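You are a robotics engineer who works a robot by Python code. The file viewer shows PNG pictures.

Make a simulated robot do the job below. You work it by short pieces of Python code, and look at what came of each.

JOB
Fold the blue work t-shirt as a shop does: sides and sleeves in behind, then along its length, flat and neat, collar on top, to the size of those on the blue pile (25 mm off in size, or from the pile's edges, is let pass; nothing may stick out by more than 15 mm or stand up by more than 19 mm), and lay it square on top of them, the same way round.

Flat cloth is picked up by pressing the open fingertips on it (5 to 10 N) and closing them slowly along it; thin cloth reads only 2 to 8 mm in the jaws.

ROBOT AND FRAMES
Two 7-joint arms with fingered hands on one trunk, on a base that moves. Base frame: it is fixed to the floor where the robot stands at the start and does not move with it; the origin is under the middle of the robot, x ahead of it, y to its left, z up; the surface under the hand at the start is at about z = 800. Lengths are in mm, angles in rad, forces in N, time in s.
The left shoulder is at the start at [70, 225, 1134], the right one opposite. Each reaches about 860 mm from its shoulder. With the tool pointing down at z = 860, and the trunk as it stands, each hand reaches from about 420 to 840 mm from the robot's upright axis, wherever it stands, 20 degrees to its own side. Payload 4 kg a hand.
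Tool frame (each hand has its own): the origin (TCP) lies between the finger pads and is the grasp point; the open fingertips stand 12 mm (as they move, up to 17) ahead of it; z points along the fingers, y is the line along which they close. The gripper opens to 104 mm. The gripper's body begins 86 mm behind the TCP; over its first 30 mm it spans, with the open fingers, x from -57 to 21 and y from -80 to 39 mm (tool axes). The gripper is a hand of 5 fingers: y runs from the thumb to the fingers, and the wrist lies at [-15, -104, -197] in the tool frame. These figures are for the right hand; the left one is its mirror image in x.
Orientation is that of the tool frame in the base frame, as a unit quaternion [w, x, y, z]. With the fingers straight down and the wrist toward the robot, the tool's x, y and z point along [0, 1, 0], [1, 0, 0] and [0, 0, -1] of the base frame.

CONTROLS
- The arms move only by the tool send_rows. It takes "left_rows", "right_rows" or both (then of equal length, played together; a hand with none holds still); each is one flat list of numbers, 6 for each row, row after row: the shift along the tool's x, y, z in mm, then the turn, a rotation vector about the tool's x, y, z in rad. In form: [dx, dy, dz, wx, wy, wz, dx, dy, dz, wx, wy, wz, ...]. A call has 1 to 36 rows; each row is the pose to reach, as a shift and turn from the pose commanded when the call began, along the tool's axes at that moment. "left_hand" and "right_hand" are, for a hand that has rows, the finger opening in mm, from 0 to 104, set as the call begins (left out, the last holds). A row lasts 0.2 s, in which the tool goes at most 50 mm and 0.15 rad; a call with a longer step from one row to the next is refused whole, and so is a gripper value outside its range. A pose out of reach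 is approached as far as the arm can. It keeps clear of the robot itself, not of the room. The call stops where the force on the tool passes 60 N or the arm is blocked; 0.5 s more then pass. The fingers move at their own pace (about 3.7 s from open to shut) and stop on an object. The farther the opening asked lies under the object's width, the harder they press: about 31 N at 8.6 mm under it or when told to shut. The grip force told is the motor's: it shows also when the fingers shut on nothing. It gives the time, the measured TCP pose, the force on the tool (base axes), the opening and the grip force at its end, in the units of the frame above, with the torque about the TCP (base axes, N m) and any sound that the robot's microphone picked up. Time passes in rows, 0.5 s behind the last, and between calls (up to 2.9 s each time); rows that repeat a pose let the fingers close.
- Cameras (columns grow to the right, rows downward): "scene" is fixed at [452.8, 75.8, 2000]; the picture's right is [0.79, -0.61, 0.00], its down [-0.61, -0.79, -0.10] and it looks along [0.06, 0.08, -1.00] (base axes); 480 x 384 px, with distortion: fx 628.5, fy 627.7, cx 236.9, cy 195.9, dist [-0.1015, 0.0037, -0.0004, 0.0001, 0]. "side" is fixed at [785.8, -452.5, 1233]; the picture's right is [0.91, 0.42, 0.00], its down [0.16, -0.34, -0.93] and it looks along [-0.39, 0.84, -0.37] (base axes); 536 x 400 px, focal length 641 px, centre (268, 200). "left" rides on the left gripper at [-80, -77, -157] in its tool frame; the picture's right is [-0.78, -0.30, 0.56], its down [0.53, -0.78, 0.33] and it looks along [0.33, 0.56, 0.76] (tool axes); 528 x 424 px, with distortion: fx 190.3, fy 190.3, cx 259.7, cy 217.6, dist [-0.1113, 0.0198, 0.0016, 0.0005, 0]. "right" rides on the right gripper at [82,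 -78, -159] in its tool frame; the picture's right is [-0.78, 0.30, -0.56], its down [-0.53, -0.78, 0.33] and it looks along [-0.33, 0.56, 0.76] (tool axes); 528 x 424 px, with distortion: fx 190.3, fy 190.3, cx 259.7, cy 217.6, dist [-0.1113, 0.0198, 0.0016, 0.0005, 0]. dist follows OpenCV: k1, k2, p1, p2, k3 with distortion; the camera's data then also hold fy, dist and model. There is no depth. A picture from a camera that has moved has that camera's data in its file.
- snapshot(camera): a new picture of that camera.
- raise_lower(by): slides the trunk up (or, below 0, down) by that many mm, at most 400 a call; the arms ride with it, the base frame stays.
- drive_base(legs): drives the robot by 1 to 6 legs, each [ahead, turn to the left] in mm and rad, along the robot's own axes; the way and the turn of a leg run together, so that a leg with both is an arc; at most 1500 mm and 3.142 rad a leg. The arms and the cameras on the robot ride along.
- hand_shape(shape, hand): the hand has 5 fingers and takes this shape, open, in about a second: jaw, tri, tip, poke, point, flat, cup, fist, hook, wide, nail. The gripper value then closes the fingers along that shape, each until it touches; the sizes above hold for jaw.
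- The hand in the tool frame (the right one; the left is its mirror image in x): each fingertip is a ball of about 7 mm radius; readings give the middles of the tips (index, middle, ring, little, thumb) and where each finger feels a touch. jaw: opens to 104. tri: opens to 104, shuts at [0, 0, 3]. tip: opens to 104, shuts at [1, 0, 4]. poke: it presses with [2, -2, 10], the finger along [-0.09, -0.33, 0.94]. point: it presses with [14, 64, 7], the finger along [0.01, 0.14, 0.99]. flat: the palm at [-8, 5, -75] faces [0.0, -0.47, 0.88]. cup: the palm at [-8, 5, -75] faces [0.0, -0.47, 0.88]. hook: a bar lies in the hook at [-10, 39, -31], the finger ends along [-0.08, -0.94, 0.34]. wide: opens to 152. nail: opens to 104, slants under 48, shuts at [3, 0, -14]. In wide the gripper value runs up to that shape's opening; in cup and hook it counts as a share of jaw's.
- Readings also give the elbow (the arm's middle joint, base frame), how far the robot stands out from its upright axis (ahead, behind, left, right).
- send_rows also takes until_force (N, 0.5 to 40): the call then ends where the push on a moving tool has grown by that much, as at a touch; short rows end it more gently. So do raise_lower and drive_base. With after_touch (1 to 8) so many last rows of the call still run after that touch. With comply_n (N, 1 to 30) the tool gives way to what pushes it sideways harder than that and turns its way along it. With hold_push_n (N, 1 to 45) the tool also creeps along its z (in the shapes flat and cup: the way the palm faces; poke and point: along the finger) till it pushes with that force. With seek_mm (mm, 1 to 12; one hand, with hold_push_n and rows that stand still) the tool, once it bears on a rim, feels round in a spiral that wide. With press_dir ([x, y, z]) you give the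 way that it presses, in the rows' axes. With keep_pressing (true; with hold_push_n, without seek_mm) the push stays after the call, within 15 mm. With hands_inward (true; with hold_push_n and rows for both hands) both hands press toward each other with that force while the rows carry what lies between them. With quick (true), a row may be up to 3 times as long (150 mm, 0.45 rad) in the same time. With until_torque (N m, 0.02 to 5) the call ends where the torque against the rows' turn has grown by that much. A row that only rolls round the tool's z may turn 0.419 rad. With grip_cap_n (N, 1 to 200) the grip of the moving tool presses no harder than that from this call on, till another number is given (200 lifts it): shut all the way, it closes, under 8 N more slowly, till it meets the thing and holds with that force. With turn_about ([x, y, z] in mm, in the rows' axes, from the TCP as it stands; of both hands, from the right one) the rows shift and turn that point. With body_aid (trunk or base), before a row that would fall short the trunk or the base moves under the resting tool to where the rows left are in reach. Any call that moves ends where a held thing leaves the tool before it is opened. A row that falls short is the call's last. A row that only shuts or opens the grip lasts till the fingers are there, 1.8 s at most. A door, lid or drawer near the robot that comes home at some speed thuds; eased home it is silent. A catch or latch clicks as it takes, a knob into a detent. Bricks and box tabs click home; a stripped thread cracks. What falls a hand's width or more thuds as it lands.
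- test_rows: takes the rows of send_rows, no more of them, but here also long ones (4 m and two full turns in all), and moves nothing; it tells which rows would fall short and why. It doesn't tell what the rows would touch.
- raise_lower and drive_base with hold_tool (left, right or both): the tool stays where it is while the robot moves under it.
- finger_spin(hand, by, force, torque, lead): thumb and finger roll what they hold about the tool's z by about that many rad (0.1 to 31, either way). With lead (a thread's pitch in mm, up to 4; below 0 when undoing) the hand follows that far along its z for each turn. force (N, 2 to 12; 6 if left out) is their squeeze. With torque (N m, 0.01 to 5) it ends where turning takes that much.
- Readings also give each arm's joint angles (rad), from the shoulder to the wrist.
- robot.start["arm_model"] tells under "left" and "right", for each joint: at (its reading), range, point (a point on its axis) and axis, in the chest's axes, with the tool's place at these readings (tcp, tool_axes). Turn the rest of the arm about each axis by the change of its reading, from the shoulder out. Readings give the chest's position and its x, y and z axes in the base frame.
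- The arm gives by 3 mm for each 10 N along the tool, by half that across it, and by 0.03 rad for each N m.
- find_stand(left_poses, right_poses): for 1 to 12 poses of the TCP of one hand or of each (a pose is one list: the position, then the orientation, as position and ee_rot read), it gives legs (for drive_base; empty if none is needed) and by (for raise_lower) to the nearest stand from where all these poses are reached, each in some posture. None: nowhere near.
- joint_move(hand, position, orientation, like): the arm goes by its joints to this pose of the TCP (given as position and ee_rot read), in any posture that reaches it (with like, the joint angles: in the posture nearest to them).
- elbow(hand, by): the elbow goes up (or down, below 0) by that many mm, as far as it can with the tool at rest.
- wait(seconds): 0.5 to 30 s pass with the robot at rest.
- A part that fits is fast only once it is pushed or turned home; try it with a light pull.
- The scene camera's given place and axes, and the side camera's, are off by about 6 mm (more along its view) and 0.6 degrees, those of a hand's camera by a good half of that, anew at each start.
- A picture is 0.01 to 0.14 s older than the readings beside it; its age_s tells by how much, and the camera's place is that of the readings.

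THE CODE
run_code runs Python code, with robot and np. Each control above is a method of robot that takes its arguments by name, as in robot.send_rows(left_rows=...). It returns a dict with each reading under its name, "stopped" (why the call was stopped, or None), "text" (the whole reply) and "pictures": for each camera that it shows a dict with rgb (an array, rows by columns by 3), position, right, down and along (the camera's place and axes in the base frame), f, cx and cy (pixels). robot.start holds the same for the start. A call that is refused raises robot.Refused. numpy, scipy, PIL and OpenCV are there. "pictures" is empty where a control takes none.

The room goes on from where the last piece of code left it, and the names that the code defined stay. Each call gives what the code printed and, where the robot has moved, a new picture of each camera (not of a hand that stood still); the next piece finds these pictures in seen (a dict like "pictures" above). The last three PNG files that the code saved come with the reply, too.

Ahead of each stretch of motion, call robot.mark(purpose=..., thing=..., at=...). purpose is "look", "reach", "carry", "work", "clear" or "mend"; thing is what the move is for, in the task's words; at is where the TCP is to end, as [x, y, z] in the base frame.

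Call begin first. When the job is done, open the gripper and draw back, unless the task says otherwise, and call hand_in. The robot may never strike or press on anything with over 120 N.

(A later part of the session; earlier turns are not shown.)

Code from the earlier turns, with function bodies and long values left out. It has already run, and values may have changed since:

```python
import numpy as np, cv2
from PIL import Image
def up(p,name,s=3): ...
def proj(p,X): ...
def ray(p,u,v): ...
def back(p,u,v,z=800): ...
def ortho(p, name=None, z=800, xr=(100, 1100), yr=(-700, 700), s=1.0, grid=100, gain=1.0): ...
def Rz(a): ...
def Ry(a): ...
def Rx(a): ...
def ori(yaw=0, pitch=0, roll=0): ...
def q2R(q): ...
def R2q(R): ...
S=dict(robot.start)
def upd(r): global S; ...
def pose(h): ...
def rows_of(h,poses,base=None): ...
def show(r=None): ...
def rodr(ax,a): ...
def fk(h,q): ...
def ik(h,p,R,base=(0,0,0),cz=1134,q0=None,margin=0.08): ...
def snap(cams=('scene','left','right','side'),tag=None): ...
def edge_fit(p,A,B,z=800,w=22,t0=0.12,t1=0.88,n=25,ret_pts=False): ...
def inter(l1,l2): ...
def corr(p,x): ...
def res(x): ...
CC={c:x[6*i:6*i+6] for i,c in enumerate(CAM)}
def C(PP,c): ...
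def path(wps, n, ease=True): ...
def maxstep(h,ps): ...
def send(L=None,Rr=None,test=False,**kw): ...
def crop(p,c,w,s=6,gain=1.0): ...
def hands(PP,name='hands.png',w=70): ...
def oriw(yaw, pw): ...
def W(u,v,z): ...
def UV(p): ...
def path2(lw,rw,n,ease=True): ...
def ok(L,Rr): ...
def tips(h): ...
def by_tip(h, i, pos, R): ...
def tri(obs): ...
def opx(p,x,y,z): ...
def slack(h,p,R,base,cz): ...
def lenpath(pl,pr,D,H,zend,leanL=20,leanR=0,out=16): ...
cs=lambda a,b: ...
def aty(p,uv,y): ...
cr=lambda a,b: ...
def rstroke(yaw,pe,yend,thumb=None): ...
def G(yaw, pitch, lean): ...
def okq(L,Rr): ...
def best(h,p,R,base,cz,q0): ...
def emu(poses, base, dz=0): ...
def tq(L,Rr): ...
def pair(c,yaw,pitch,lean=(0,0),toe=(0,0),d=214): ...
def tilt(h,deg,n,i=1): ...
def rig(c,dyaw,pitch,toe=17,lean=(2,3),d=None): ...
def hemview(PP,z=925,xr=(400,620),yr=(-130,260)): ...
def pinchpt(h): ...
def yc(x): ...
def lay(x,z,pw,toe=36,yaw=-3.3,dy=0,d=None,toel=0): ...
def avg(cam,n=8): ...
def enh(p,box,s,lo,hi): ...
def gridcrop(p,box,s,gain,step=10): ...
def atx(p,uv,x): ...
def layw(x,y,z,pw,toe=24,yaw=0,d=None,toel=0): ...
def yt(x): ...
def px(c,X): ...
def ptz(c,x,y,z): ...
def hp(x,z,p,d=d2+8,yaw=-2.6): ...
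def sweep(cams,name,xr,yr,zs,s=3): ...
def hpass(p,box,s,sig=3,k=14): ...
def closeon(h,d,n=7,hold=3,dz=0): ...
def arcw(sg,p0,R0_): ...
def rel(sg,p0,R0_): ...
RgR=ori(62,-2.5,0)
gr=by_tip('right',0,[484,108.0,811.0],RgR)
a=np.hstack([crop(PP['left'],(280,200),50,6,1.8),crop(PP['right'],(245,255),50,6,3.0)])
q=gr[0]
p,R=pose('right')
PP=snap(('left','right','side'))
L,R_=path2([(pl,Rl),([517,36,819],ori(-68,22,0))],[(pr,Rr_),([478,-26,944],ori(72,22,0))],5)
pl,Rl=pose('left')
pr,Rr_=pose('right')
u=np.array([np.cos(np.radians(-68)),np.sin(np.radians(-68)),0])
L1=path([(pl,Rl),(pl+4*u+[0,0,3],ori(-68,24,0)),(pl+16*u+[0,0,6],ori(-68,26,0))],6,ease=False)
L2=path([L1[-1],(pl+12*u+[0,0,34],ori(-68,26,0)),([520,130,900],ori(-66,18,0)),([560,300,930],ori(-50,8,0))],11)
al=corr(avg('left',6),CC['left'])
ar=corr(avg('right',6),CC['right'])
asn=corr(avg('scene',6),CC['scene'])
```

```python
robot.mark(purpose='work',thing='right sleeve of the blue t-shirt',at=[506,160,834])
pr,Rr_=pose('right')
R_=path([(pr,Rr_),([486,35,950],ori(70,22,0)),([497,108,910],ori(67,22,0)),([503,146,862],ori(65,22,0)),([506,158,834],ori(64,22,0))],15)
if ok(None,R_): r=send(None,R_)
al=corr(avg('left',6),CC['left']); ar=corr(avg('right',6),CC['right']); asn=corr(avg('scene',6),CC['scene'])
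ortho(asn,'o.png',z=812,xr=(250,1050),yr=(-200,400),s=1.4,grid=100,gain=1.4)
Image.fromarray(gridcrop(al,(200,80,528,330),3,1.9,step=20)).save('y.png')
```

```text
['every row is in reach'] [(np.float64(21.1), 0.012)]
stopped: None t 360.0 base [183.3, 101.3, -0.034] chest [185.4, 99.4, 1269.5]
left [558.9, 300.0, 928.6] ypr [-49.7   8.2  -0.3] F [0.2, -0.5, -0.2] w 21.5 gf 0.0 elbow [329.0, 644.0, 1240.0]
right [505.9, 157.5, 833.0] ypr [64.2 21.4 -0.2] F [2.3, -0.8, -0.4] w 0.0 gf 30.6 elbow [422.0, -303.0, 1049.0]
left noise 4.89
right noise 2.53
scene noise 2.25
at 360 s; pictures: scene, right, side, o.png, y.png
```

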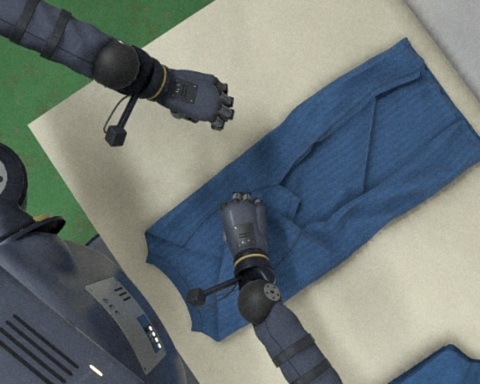

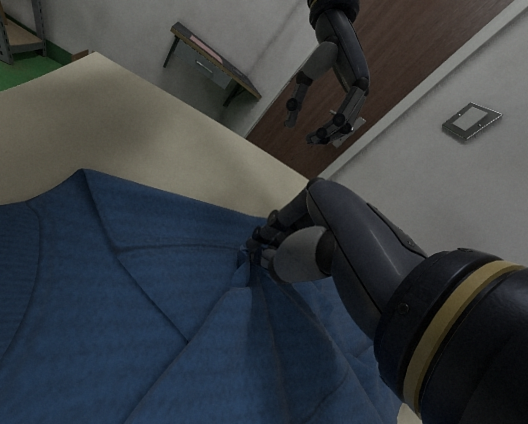

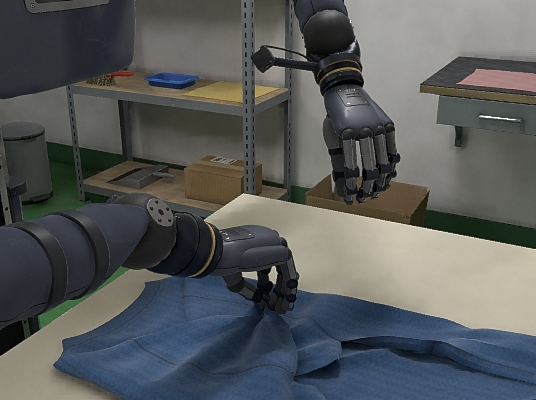

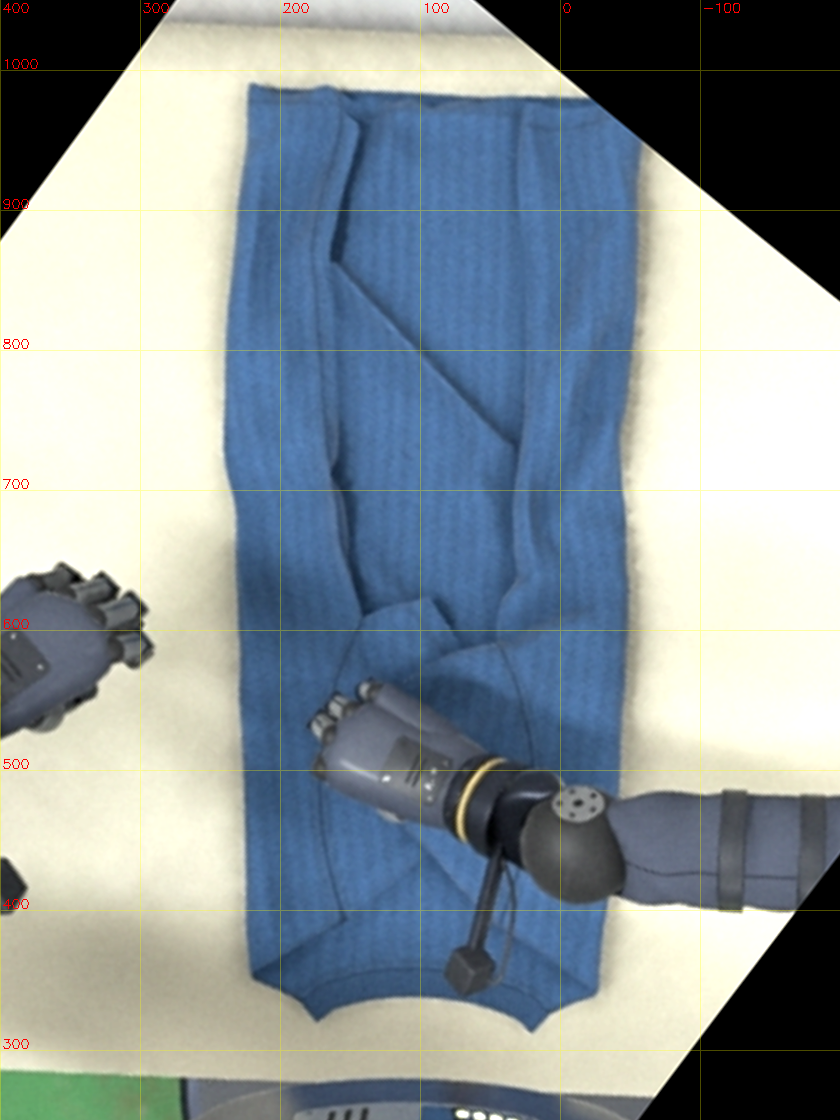

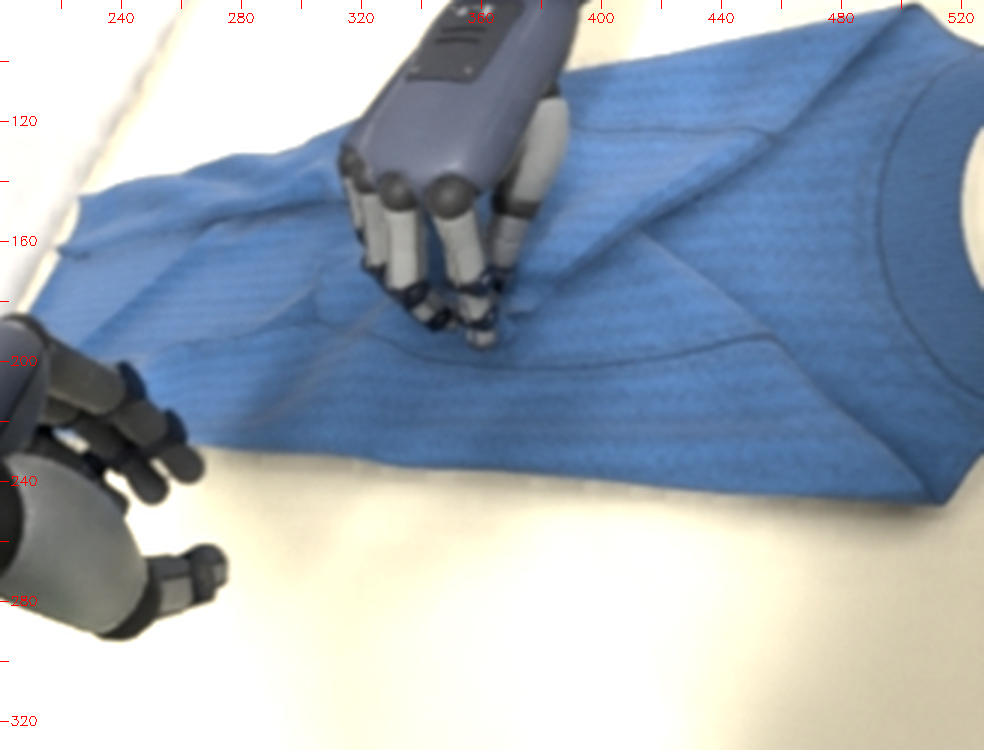

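```python
pr,Rr_=pose('right')
r=send(None,path([(pr,Rr_),([501,158,824],ori(64,22,0))],3))
pl,Rl=pose('left'); pr,Rr_=pose('right')
u=np.array([np.cos(np.radians(64)),np.sin(np.radians(64)),0])
R1=path([(pr,Rr_),(pr+4*u+[0,0,3],ori(64,24,0)),(pr+16*u+[0,0,6],ori(64,26,0))],6,ease=False)
R2=path([R1[-1],(pr+14*u+[0,0,36],ori(64,26,0)),([620,90,905],ori(72,14,-4)),([825,5,885],ori(86,0,-12))],16)
L1=[(pl,Rl)]*6; L2=path([(pl,Rl),([690,270,920],ori(-68,4,6)),([825,190,885],ori(-86,0,12))],16)
robot.mark(purpose='reach',thing='sides of the blue t-shirt',at=[825,5,885])
if ok(L1+L2,R1+R2): r=send(L1+L2,R1+R2,right_hand=24)
al=corr(avg('left',6),CC['left']); ar=corr(avg('right',6),CC['right']); asn=corr(avg('scene',6),CC['scene'])
ortho(asn,'o.png',z=812,xr=(250,1050),yr=(-200,400),s=1.4,grid=100,gain=1.4)
Image.fromarray(np.hstack([gridcrop(al,(200,60,420,280),4,1.9,step=20),gridcrop(ar,(100,60,320,280),4,3.0,step=20)])).save('y.png')
```

```text
stopped: None t 361.1 base [183.3, 101.3, -0.034] chest [185.4, 99.4, 1269.5]
left [558.9, 300.0, 928.5] ypr [-49.7   8.2  -0.3] F [0.4, -0.5, -0.1] w 21.5 gf 0.0 elbow [329.0, 644.0, 1240.0]
right [501.0, 158.3, 823.8] ypr [64.1 22.1  0.2] F [1.0, -0.2, -0.1] w 0.0 gf 30.9 elbow [412.0, -303.0, 1042.0]
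['every row is in reach'] [(np.float64(22.4), 0.056), (np.float64(37.1), 0.052)]
stopped: None t 366.4 base [183.3, 101.3, -0.034] chest [185.1, 99.8, 1270.1]
left [824.6, 190.6, 884.2] ypr [-85.8  -0.1  11.7] F [-0.6, -0.1, -2.0] w 21.5 gf 0.0 elbow [552.0, 458.0, 1186.0]
right [824.0, 3.2, 885.9] ypr [ 85.7  -0.  -12.3] F [-1.6, -0.6, -0.8] w 26.4 gf 0.0 elbow [571.0, -200.0, 1279.0]
left noise 3.68
right noise 2.88
scene noise 2.26
at 366 s; pictures: scene, right, left, side, o.png, y.png
```

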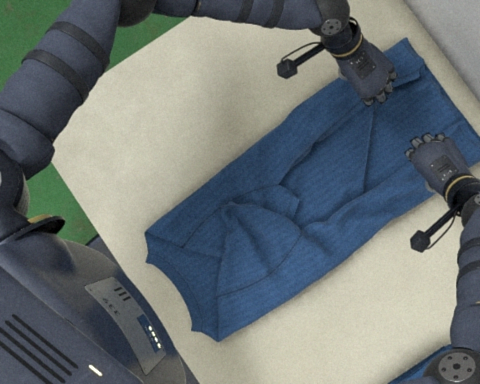

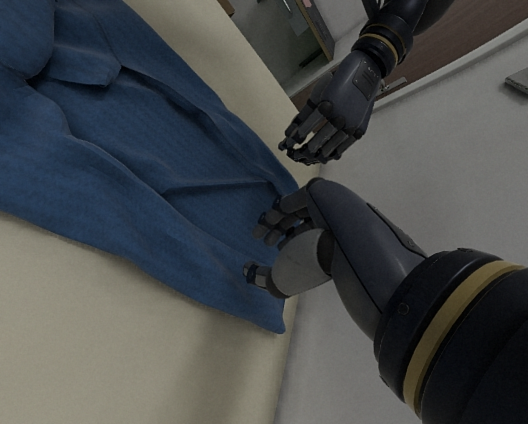

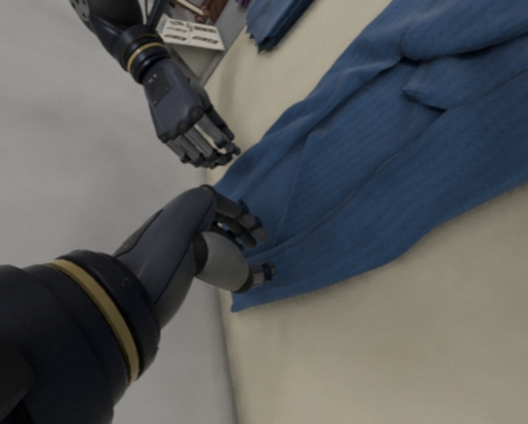

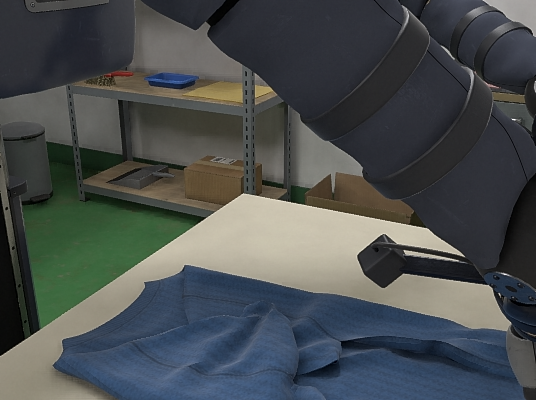

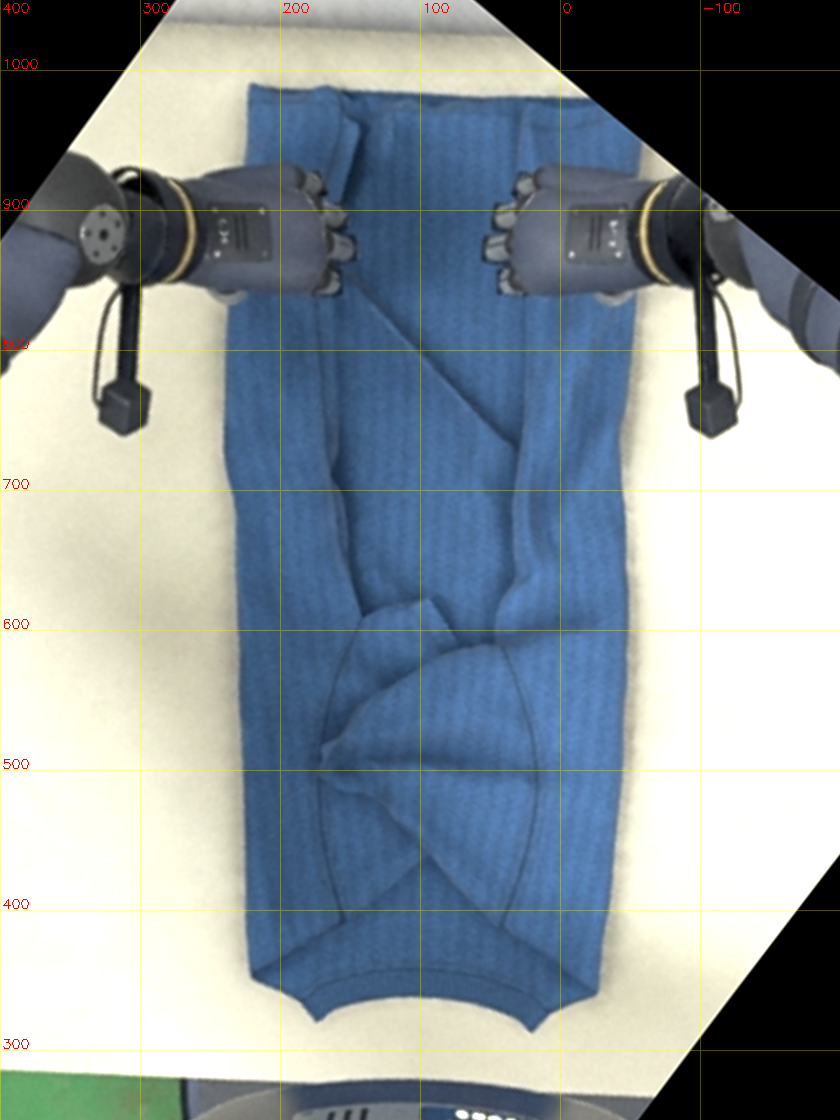

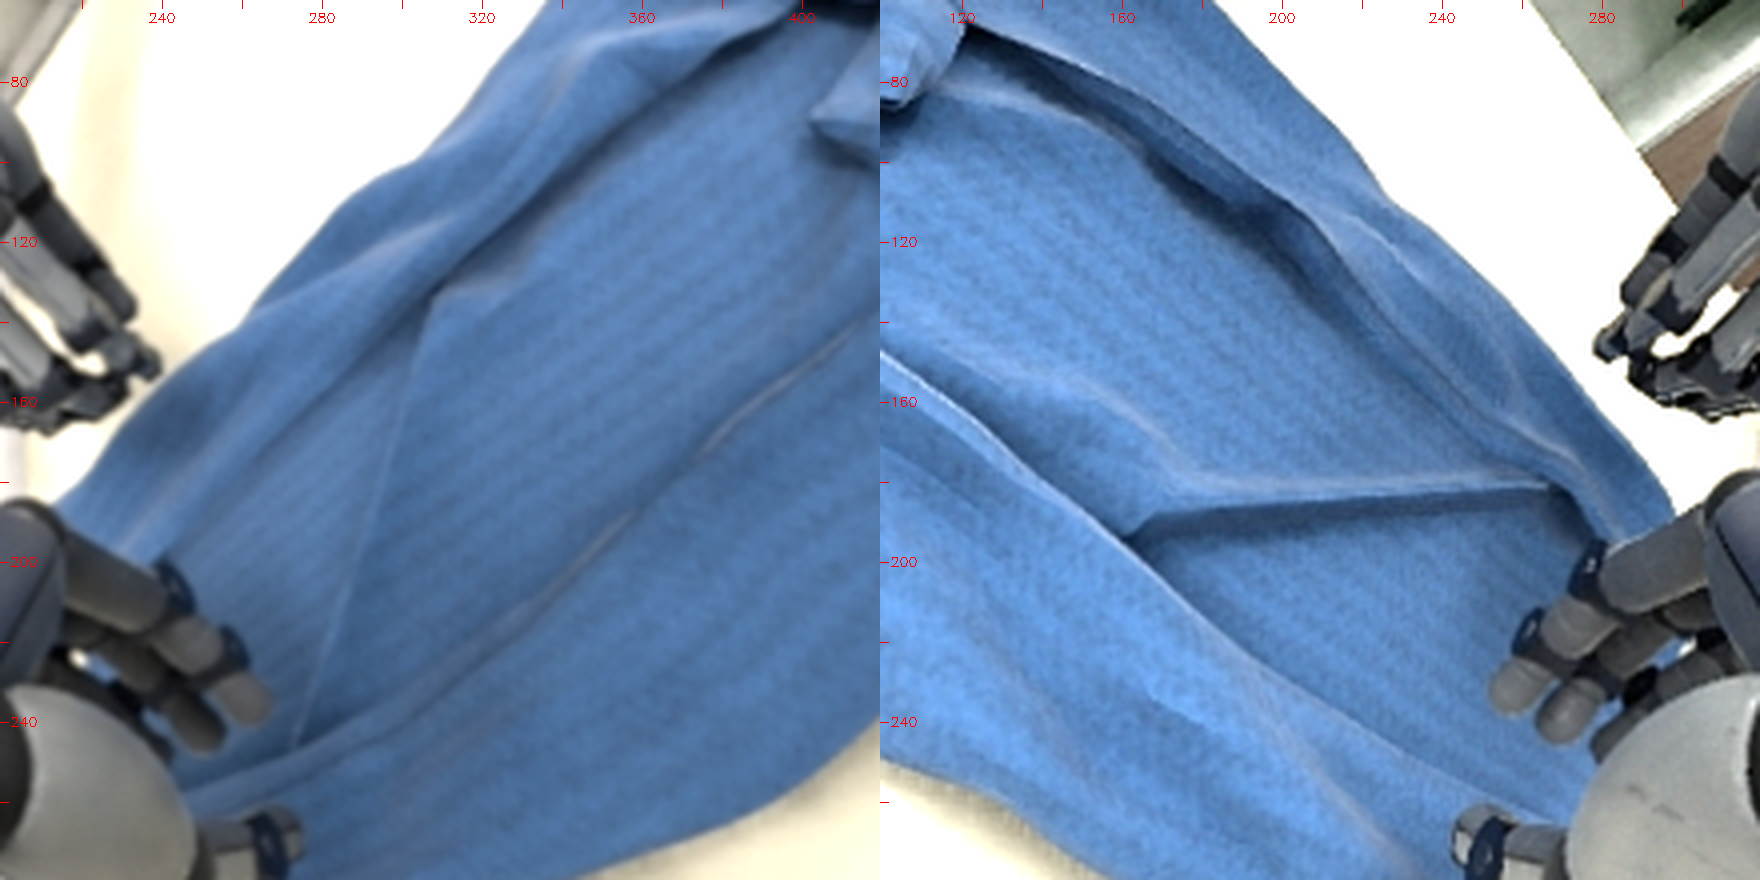

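```python
sd=avg('side',4)
Image.fromarray(gridcrop(sd,(150,260,420,400),5,2.0)).save('z.png')
Image.fromarray(np.hstack([gridcrop(al,(370,0,528,160),5,2.0),gridcrop(ar,(0,0,158,160),5,3.4)])).save('x.png')
Image.fromarray(hpass(asn,(170,160,350,330),6,sig=2.5,k=8)).save('y.png')
```

```text
side noise 0.55
at 366 s; pictures: z.png, x.png, y.png
```

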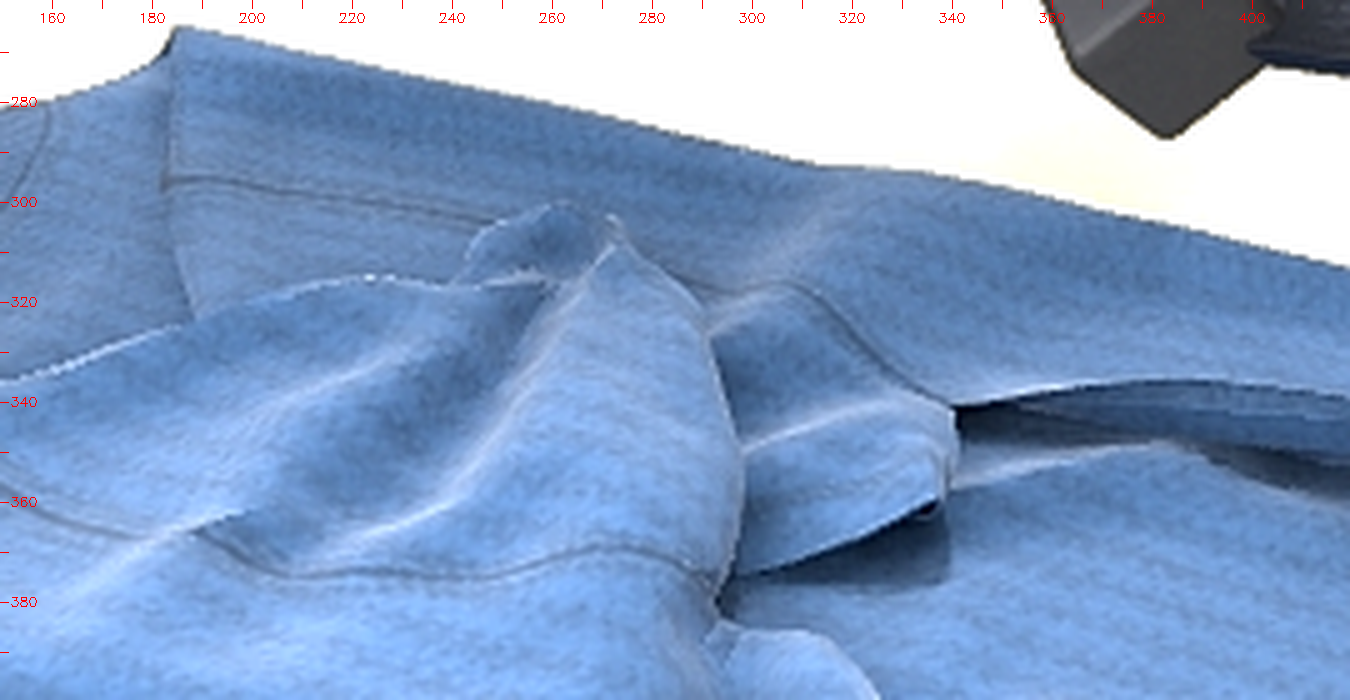

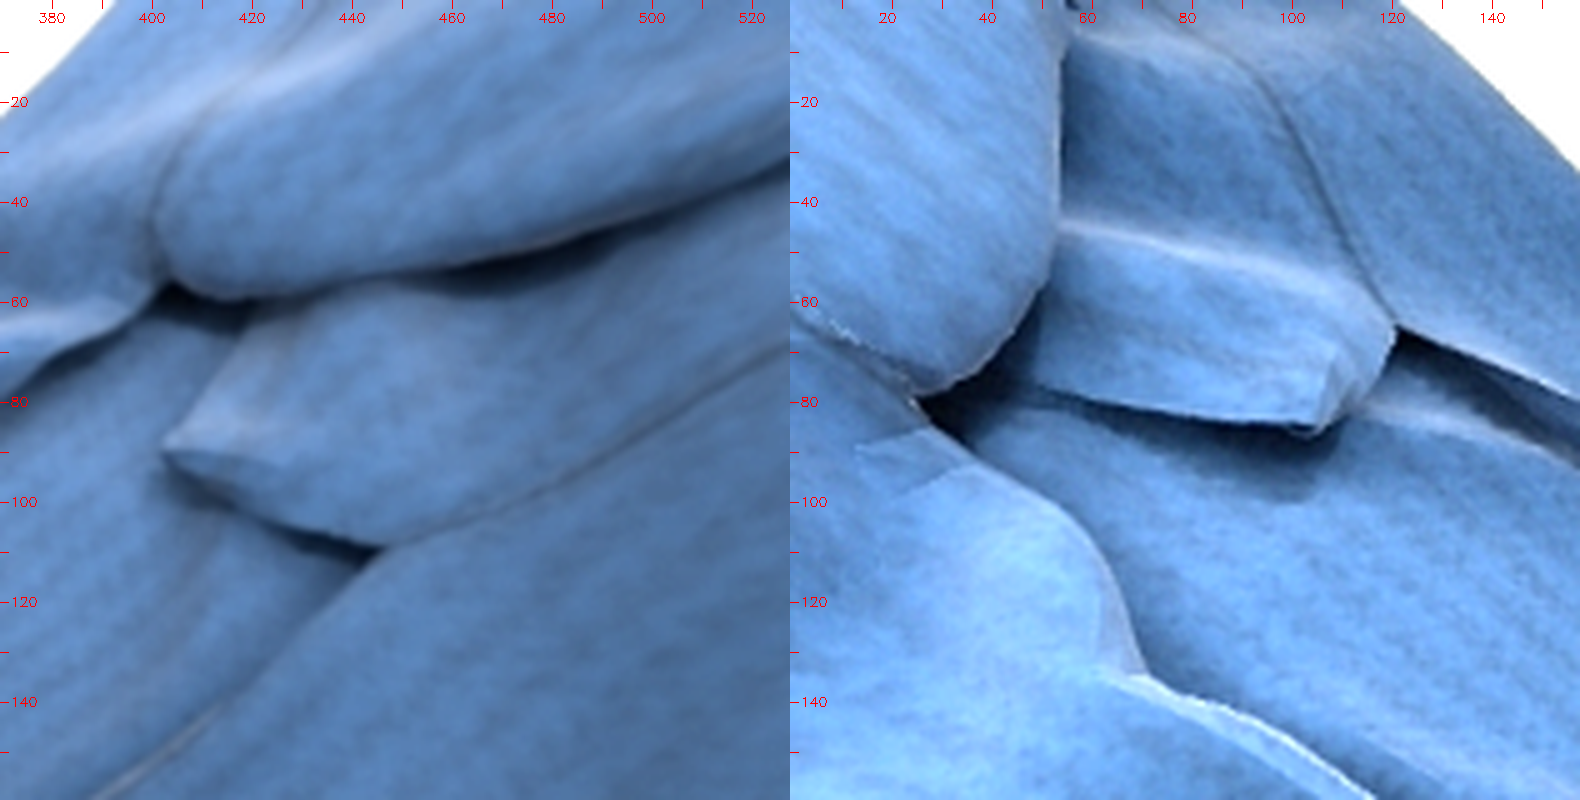

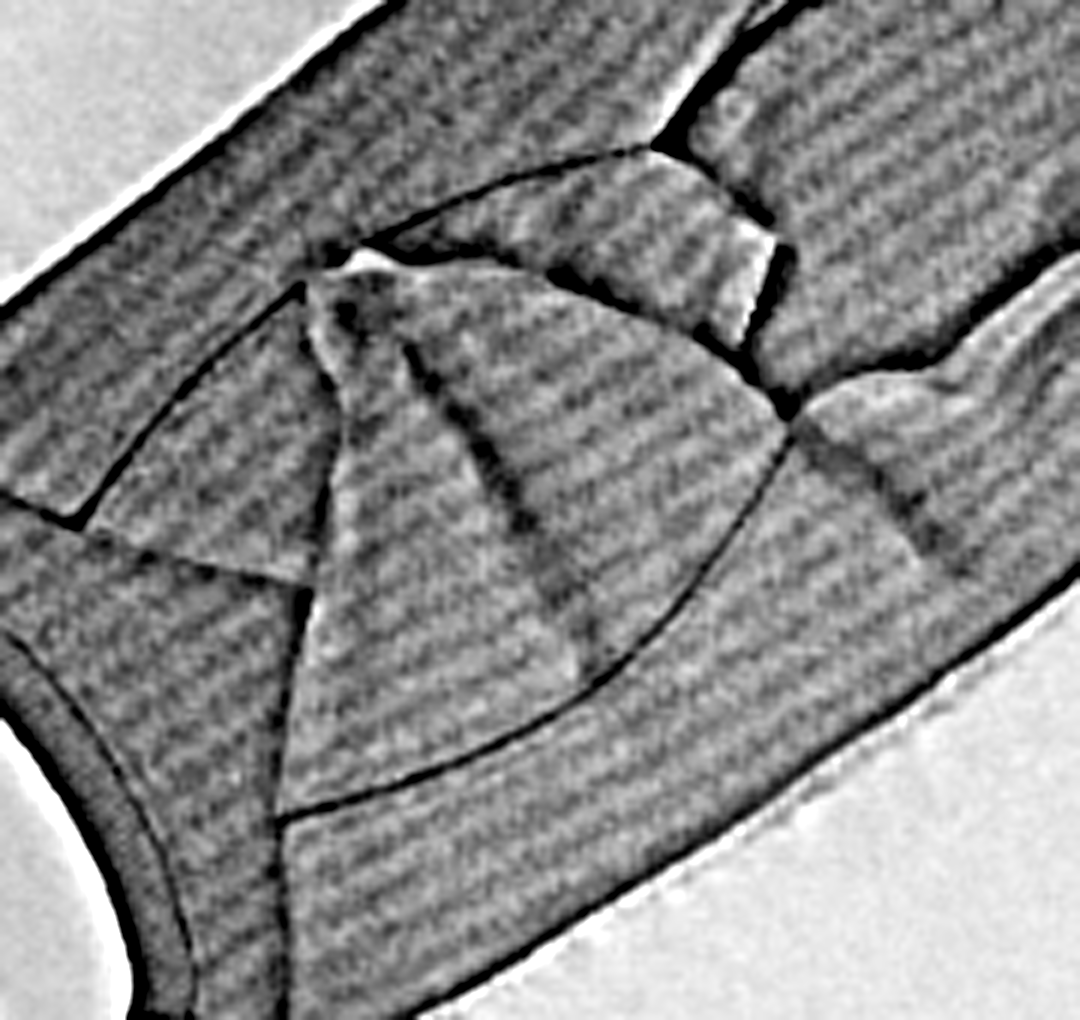

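```python
print(CC.keys())
print('R underarm',tri([(al,(402,57)),(ar,(25,80)),(asn,(301.7,229.3))]))
print('L underarm',tri([(al,(446,110)),(ar,(121,65)),(asn,(278.7,184.3))]))
print('L cuff corner',tri([(al,(402,90)),(ar,(106,86)),(asn,(299.2,199.5))]))
for nm,X in [('Ru',tri([(al,(402,57)),(ar,(25,80)),(asn,(301.7,229.3))])[0]),('Lu',tri([(al,(446,110)),(ar,(121,65)),(asn,(278.7,184.3))])[0]),('Lc',tri([(al,(402,90)),(ar,(106,86)),(asn,(299.2,199.5))])[0])]:
    print(nm,proj(sd,X).round(1))
# dome edge: scene rays, heights from the right camera's silhouette (u=53.5) and the side camera
for uv in [(255,203.5),(270,208.5),(282,214),(293,221)]:
    print(uv,[(z,np.round(back(asn,*uv,z))[:2].tolist(),proj(ar,back(asn,*uv,z)).round().tolist(),proj(al,back(asn,*uv,z)).round().tolist(),proj(sd,back(asn,*uv,z)).round().tolist()) for z in (820,830,840)])
```

```text
dict_keys(['scene', 'left', 'right', 'side'])
R underarm (array([591. ,  47. , 818.3]), [1.9, 2.2, 1.1])
L underarm (array([609.7, 139.3, 813.4]), [1.9, 1.6, 0.8])
L cuff corner (array([622.3,  93. , 823.5]), [1.1, 0.1, 1.0])
Ru [297.7 381.7]
Lu [343.7 342.3]
Lc [341.7 360.2]
(255, 203.5) [(820, [551.0, 138.0], [61.0, 6.0], [551.0, 31.0], [295.0, 326.0]), (830, [550.0, 137.0], [56.0, -9.0], [566.0, 10.0], [294.0, 319.0]), (840, [549.0, 137.0], [50.0, -26.0], [587.0, -16.0], [294.0, 311.0])]
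(270, 208.5) [(820, [568.0, 113.0], [62.0, 32.0], [478.0, 53.0], [301.0, 341.0]), (830, [567.0, 113.0], [59.0, 19.0], [482.0, 41.0], [300.0, 333.0]), (840, [566.0, 113.0], [54.0, 5.0], [487.0, 27.0], [299.0, 325.0])]
(282, 214) [(820, [579.0, 91.0], [58.0, 51.0], [443.0, 58.0], [303.0, 354.0]), (830, [578.0, 91.0], [55.0, 40.0], [444.0, 49.0], [302.0, 346.0]), (840, [577.0, 91.0], [50.0, 27.0], [446.0, 38.0], [302.0, 338.0])]
(293, 221) [(820, [588.0, 68.0], [47.0, 69.0], [418.0, 58.0], [303.0, 368.0]), (830, [587.0, 68.0], [43.0, 58.0], [418.0, 49.0], [302.0, 359.0]), (840, [586.0, 69.0], [38.0, 45.0], [418.0, 40.0], [301.0, 351.0])]
at 366 s; pictures: none, as the robot has not moved
```

```python
RgL=ori(-88,-10,10); RgR=ori(88,-10,-10)
gl=by_tip('left',0,[812,155.0,811.0],RgL); gr=by_tip('right',0,[812,37.0,811.0],RgR)
for h,g in (('left',gl),('right',gr)): print(np.round(g[0]+np.array(S[h+'_fingertips'])@g[1].T,1).tolist())
pl,Rl=pose('left'); pr,Rr_=pose('right')
L,R_=path2([(pl,Rl),(gl[0]+[2,0,22],RgL),gl],[(pr,Rr_),(gr[0]+[2,0,22],RgR),gr],7)
if ok(L,R_): r=send(L,R_,left_hand=27)
print(tips('left'),tips('right'))
PP=snap(('left','right'))
Image.fromarray(np.hstack([crop(PP['left'],(280,240),70,5,1.7),crop(PP['right'],(240,240),70,5,2.8)])).save('x.png')
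```

```text
[[812.0, 155.0, 811.0], [828.7, 154.6, 814.1], [843.6, 152.6, 819.5], [857.4, 149.2, 834.4], [815.5, 190.7, 818.5]]
[[812.0, 37.0, 811.0], [828.8, 36.2, 813.6], [844.5, 37.2, 820.8], [858.4, 42.2, 834.5], [817.1, -2.4, 820.0]]
['every row is in reach'] [(np.float64(12.2), 0.046), (np.float64(12.1), 0.047)]
stopped: None t 368.3 base [183.3, 101.3, -0.034] chest [185.6, 99.2, 1270.4]
left [817.0, 170.9, 818.7] ypr [-88.2 -10.   10.3] F [-0.4, 0.8, -0.1] w 25.2 gf 0.1 elbow [565.0, 401.0, 1165.0]
right [817.5, 19.0, 820.0] ypr [ 88.1  -9.9 -10.1] F [-2.9, -0.8, -0.8] w 26.4 gf 4.5 elbow [575.0, -152.0, 1225.0]
[[812.7 152.3 810. ]
 [828.8 152.3 813.2]
 [845.1 151.1 820.4]
 [857.6 146.7 833.9]
 [817.2 191.8 818.7]] [[812.5  37.5 811.4]
 [829.3  36.7 814. ]
 [845.   37.7 821.2]
 [858.8  42.7 834.9]
 [817.6  -2.  820.3]]
at 368 s; pictures: scene, right, left, side, x.png
```

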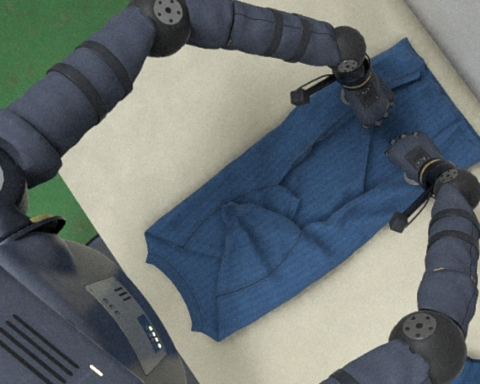

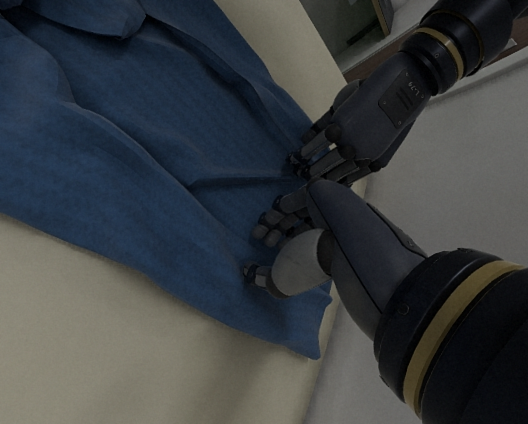

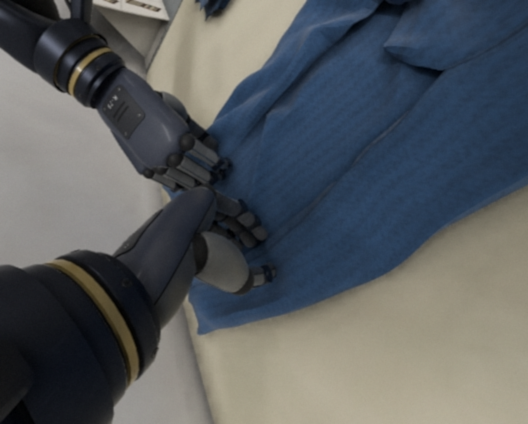

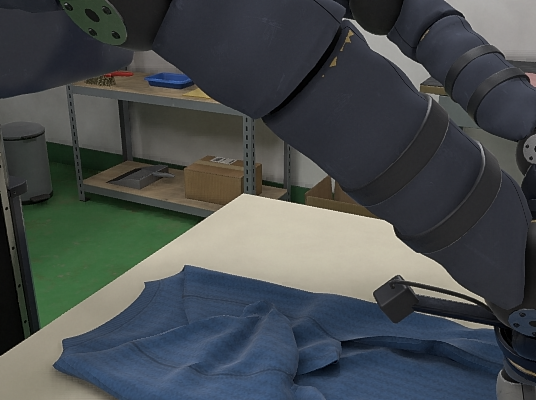

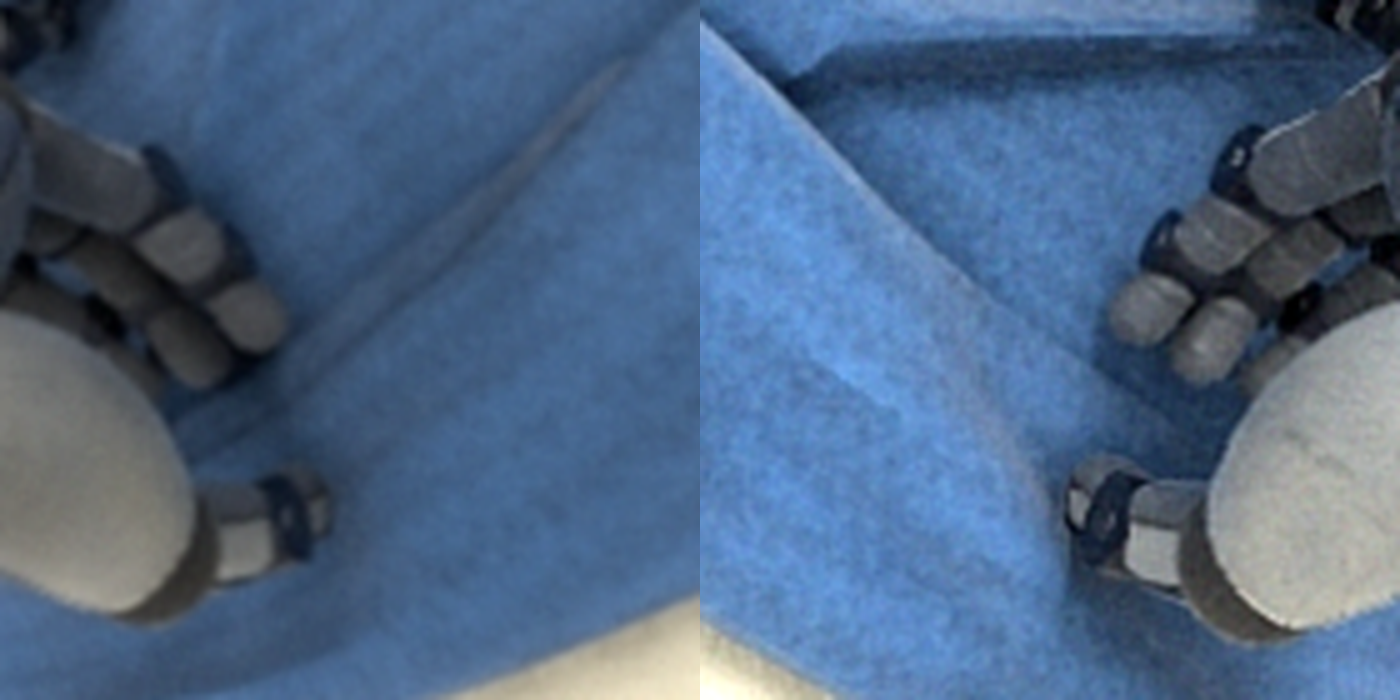

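```python
L=closeon('left',-4,n=4,hold=3,dz=-0.5); R_=closeon('right',-4,n=4,hold=3,dz=-2.5)
r=send(L,R_,left_hand=0,right_hand=0)
robot.mark(purpose='work',thing='sides of the blue t-shirt',at=[818,143,826])
pl,Rl=pose('left'); pr,Rr_=pose('right'); cy=92
L,R_=path2([(pl,Rl),([818,cy+76,836],ori(-88,-2,12)),([818,cy+62,838],ori(-88,8,14)),([818,cy+51,826],ori(-88,15,14))],[(pr,Rr_),([818,cy-72,836],ori(88,-2,-12)),([818,cy-61,838],ori(88,8,-14)),([818,cy-51,826],ori(88,15,-14))],9)
if ok(L,R_): r=send(L,R_)
al=corr(avg('left',6),CC['left']); ar=corr(avg('right',6),CC['right']); asn=corr(avg('scene',6),CC['scene'])
ortho(asn,'o.png',z=812,xr=(250,1050),yr=(-200,400),s=1.4,grid=100,gain=1.4)
Image.fromarray(np.hstack([ortho(al,None,z=813,xr=(580,1010),yr=(80,290),s=2.6,grid=50,gain=1.9),ortho(ar,None,z=813,xr=(580,1010),yr=(-120,90),s=2.6,grid=50,gain=3.0)])).save('y.png')
```

```text
stopped: stopped in row 3 (right hand): the held thing left the tool; the commanded pose is now the measured one t 369.1 base [183.3, 101.3, -0.034] chest [185.5, 99.2, 1269.9]
left [817.2, 172.7, 818.2] ypr [-88.2 -10.   10.4] F [-0.9, 0.2, -0.1] w 4.6 gf 0.1 elbow [565.0, 402.0, 1164.0]
right [817.1, 16.7, 818.4] ypr [88.1 -9.9 -9.9] F [-3.0, -1.8, -0.4] w 9.0 gf 0.2 elbow [573.0, -159.0, 1220.0]
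['every row is in reach'] [(np.float64(7.0), 0.061), (np.float64(6.9), 0.061)]
stopped: None t 371.9 base [183.3, 101.3, -0.034] chest [185.5, 99.4, 1270.6]
left [817.7, 143.7, 826.1] ypr [-88.   15.1  13.8] F [-0.6, -0.2, -0.8] w 0.0 gf 3.1 elbow [526.0, 431.0, 1104.0]
right [817.9, 40.7, 825.7] ypr [ 87.9  15.1 -13.9] F [0.4, -0.4, 1.7] w 0.0 gf 3.3 elbow [543.0, -222.0, 1154.0]
left noise 3.45
right noise 3.51
scene noise 2.26
at 376 s; pictures: scene, right, left, side, o.png, y.png
```

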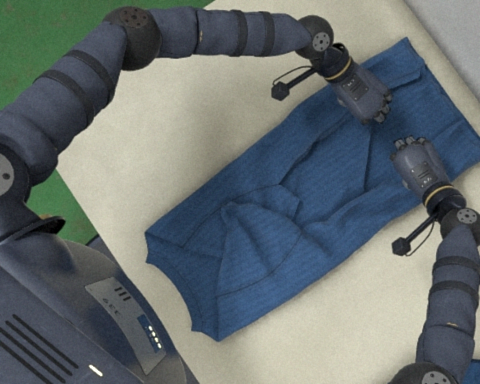

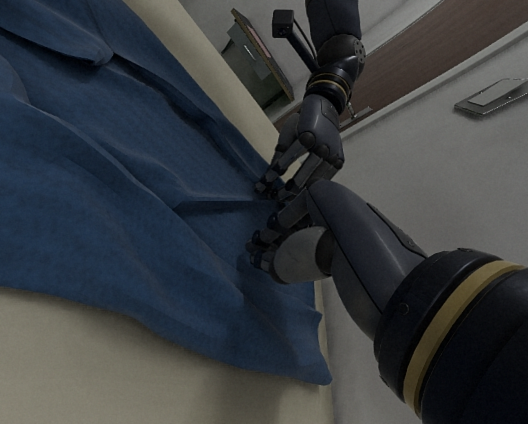

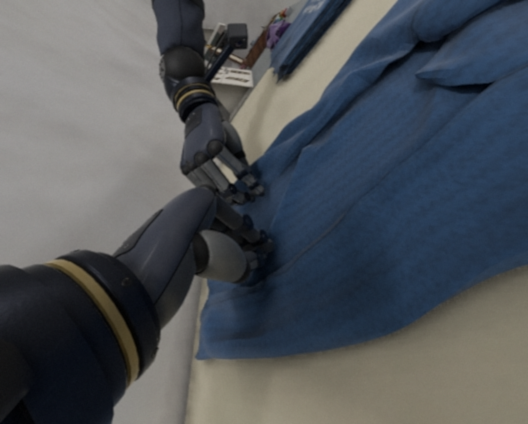

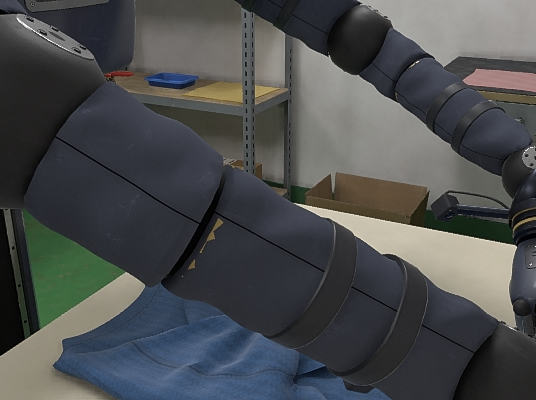

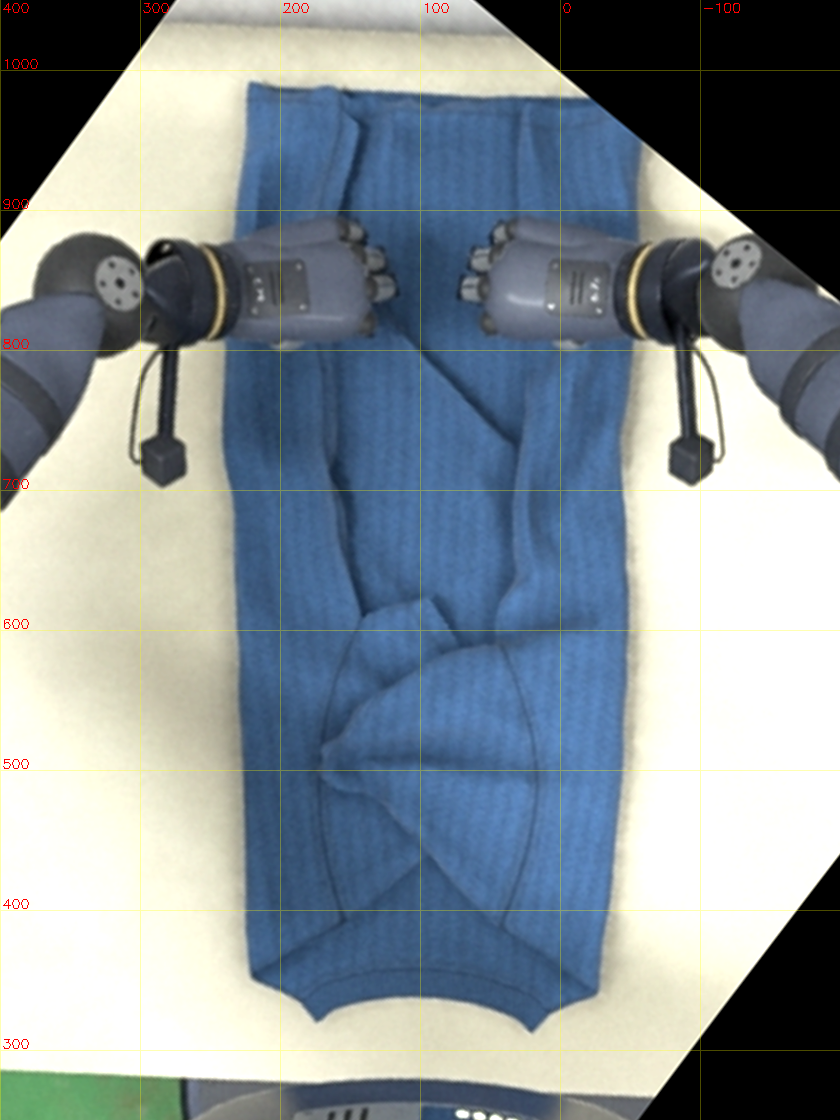

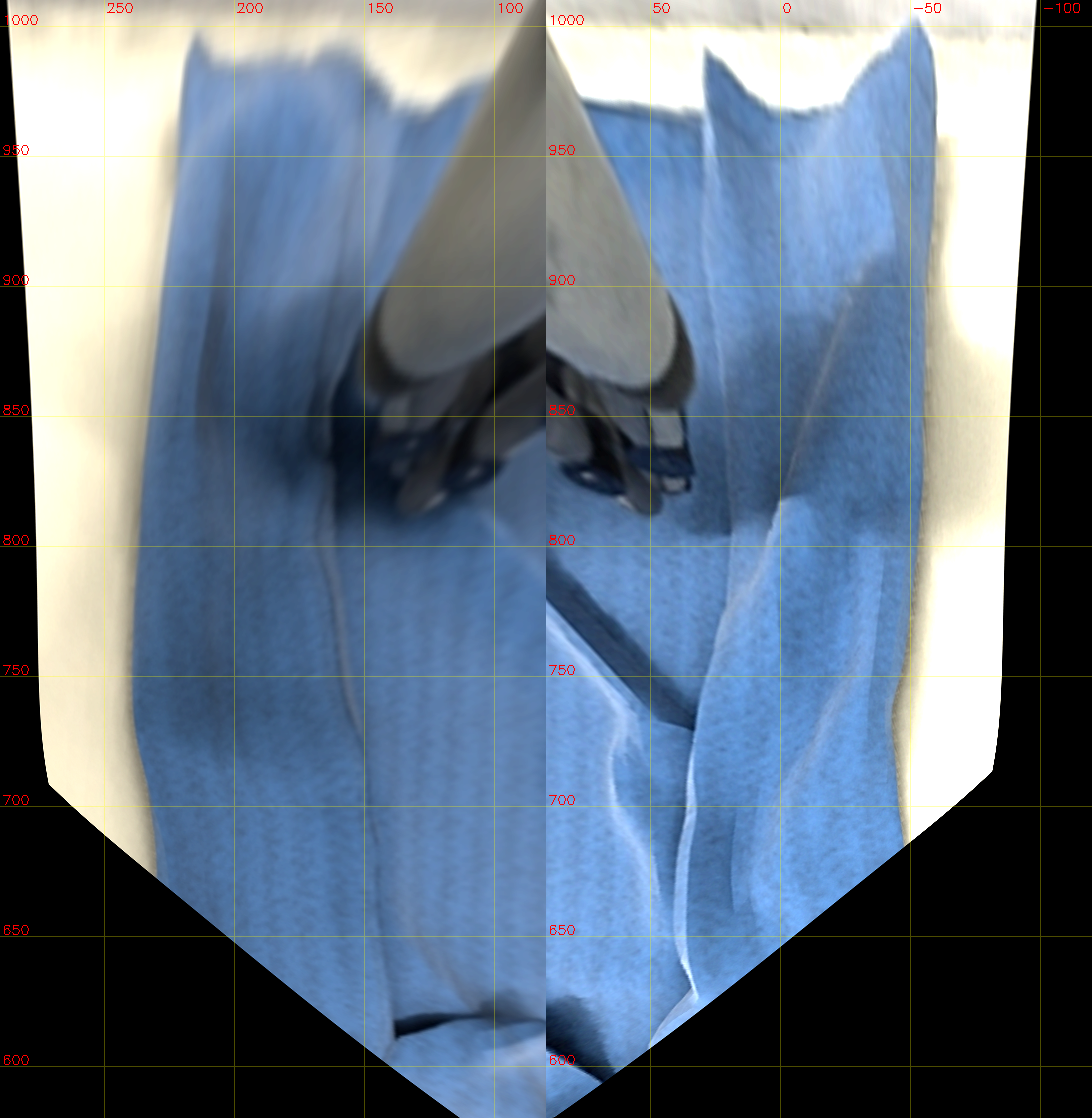

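```python
robot.mark(purpose='mend',thing='sides of the blue t-shirt',at=[817,176,818])
RgL=ori(-88,-10,8); RgR=ori(88,-10,-8)
gl=(np.array([817,176.0,818.5]),RgL); gr=(np.array([817,11.0,818.5]),RgR)
pl,Rl=pose('left'); pr,Rr_=pose('right')
L,R_=path2([(pl,Rl),([817,158,845],ori(-88,6,11)),(gl[0]+[0,0,22],ori(-88,-6,8)),gl],[(pr,Rr_),([817,27,845],ori(88,6,-11)),(gr[0]+[0,0,22],ori(88,-6,-8)),gr],10)
if ok(L,R_): r=send(L,R_,left_hand=30,right_hand=33)
print(tips('left'),tips('right'))
PP=snap(('left','right'))
a=np.hstack([crop(PP['left'],(280,240),60,5,1.7),crop(PP['right'],(240,240),60,5,2.8)])
L=closeon('left',0,n=4,hold=4,dz=-1.5); R_=closeon('right',1,n=4,hold=4,dz=-2)
r=send(L,R_,left_hand=0,right_hand=0)
PP=snap(('left','right'))
Image.fromarray(np.vstack([a,np.hstack([crop(PP['left'],(280,240),60,5,1.7),crop(PP['right'],(240,240),60,5,2.8)])])).save('x.png')
```

```text
['every row is in reach'] [(np.float64(9.7), 0.061), (np.float64(9.7), 0.061)]
stopped: None t 379.2 base [183.3, 101.3, -0.034] chest [185.4, 99.2, 1270.5]
left [817.0, 175.7, 818.7] ypr [-87.9 -10.    8. ] F [0.1, 0.3, 1.0] w 31.6 gf 0.1 elbow [565.0, 397.0, 1162.0]
right [817.2, 11.8, 819.6] ypr [ 88.2 -10.   -8.3] F [0.7, 0.5, 0.6] w 33.1 gf 0.0 elbow [569.0, -172.0, 1202.9]
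[[812.3 154.7 810. ]
 [829.1 154.1 813.9]
 [846.2 153.3 817.3]
 [858.5 149.7 832.6]
 [815.5 198.9 820.2]] [[812.1  34.2 809.9]
 [828.9  33.8 814.4]
 [844.5  35.9 820.2]
 [859.   39.1 833.4]
 [816.9 -13.6 821.4]]
stopped: None t 382.8 base [183.3, 101.3, -0.034] chest [184.9, 99.3, 1270.5]
left [817.3, 175.4, 818.6] ypr [-87.9 -10.    8.1] F [0.2, 0.7, 4.3] w 0.0 gf 31.2 elbow [565.0, 396.0, 1161.0]
right [816.7, 12.4, 817.5] ypr [ 88.2 -10.   -8.4] F [0.4, -0.2, 2.9] w 0.0 gf 30.8 elbow [565.0, -177.0, 1192.0]
at 383 s; pictures: scene, right, left, side, x.png
```

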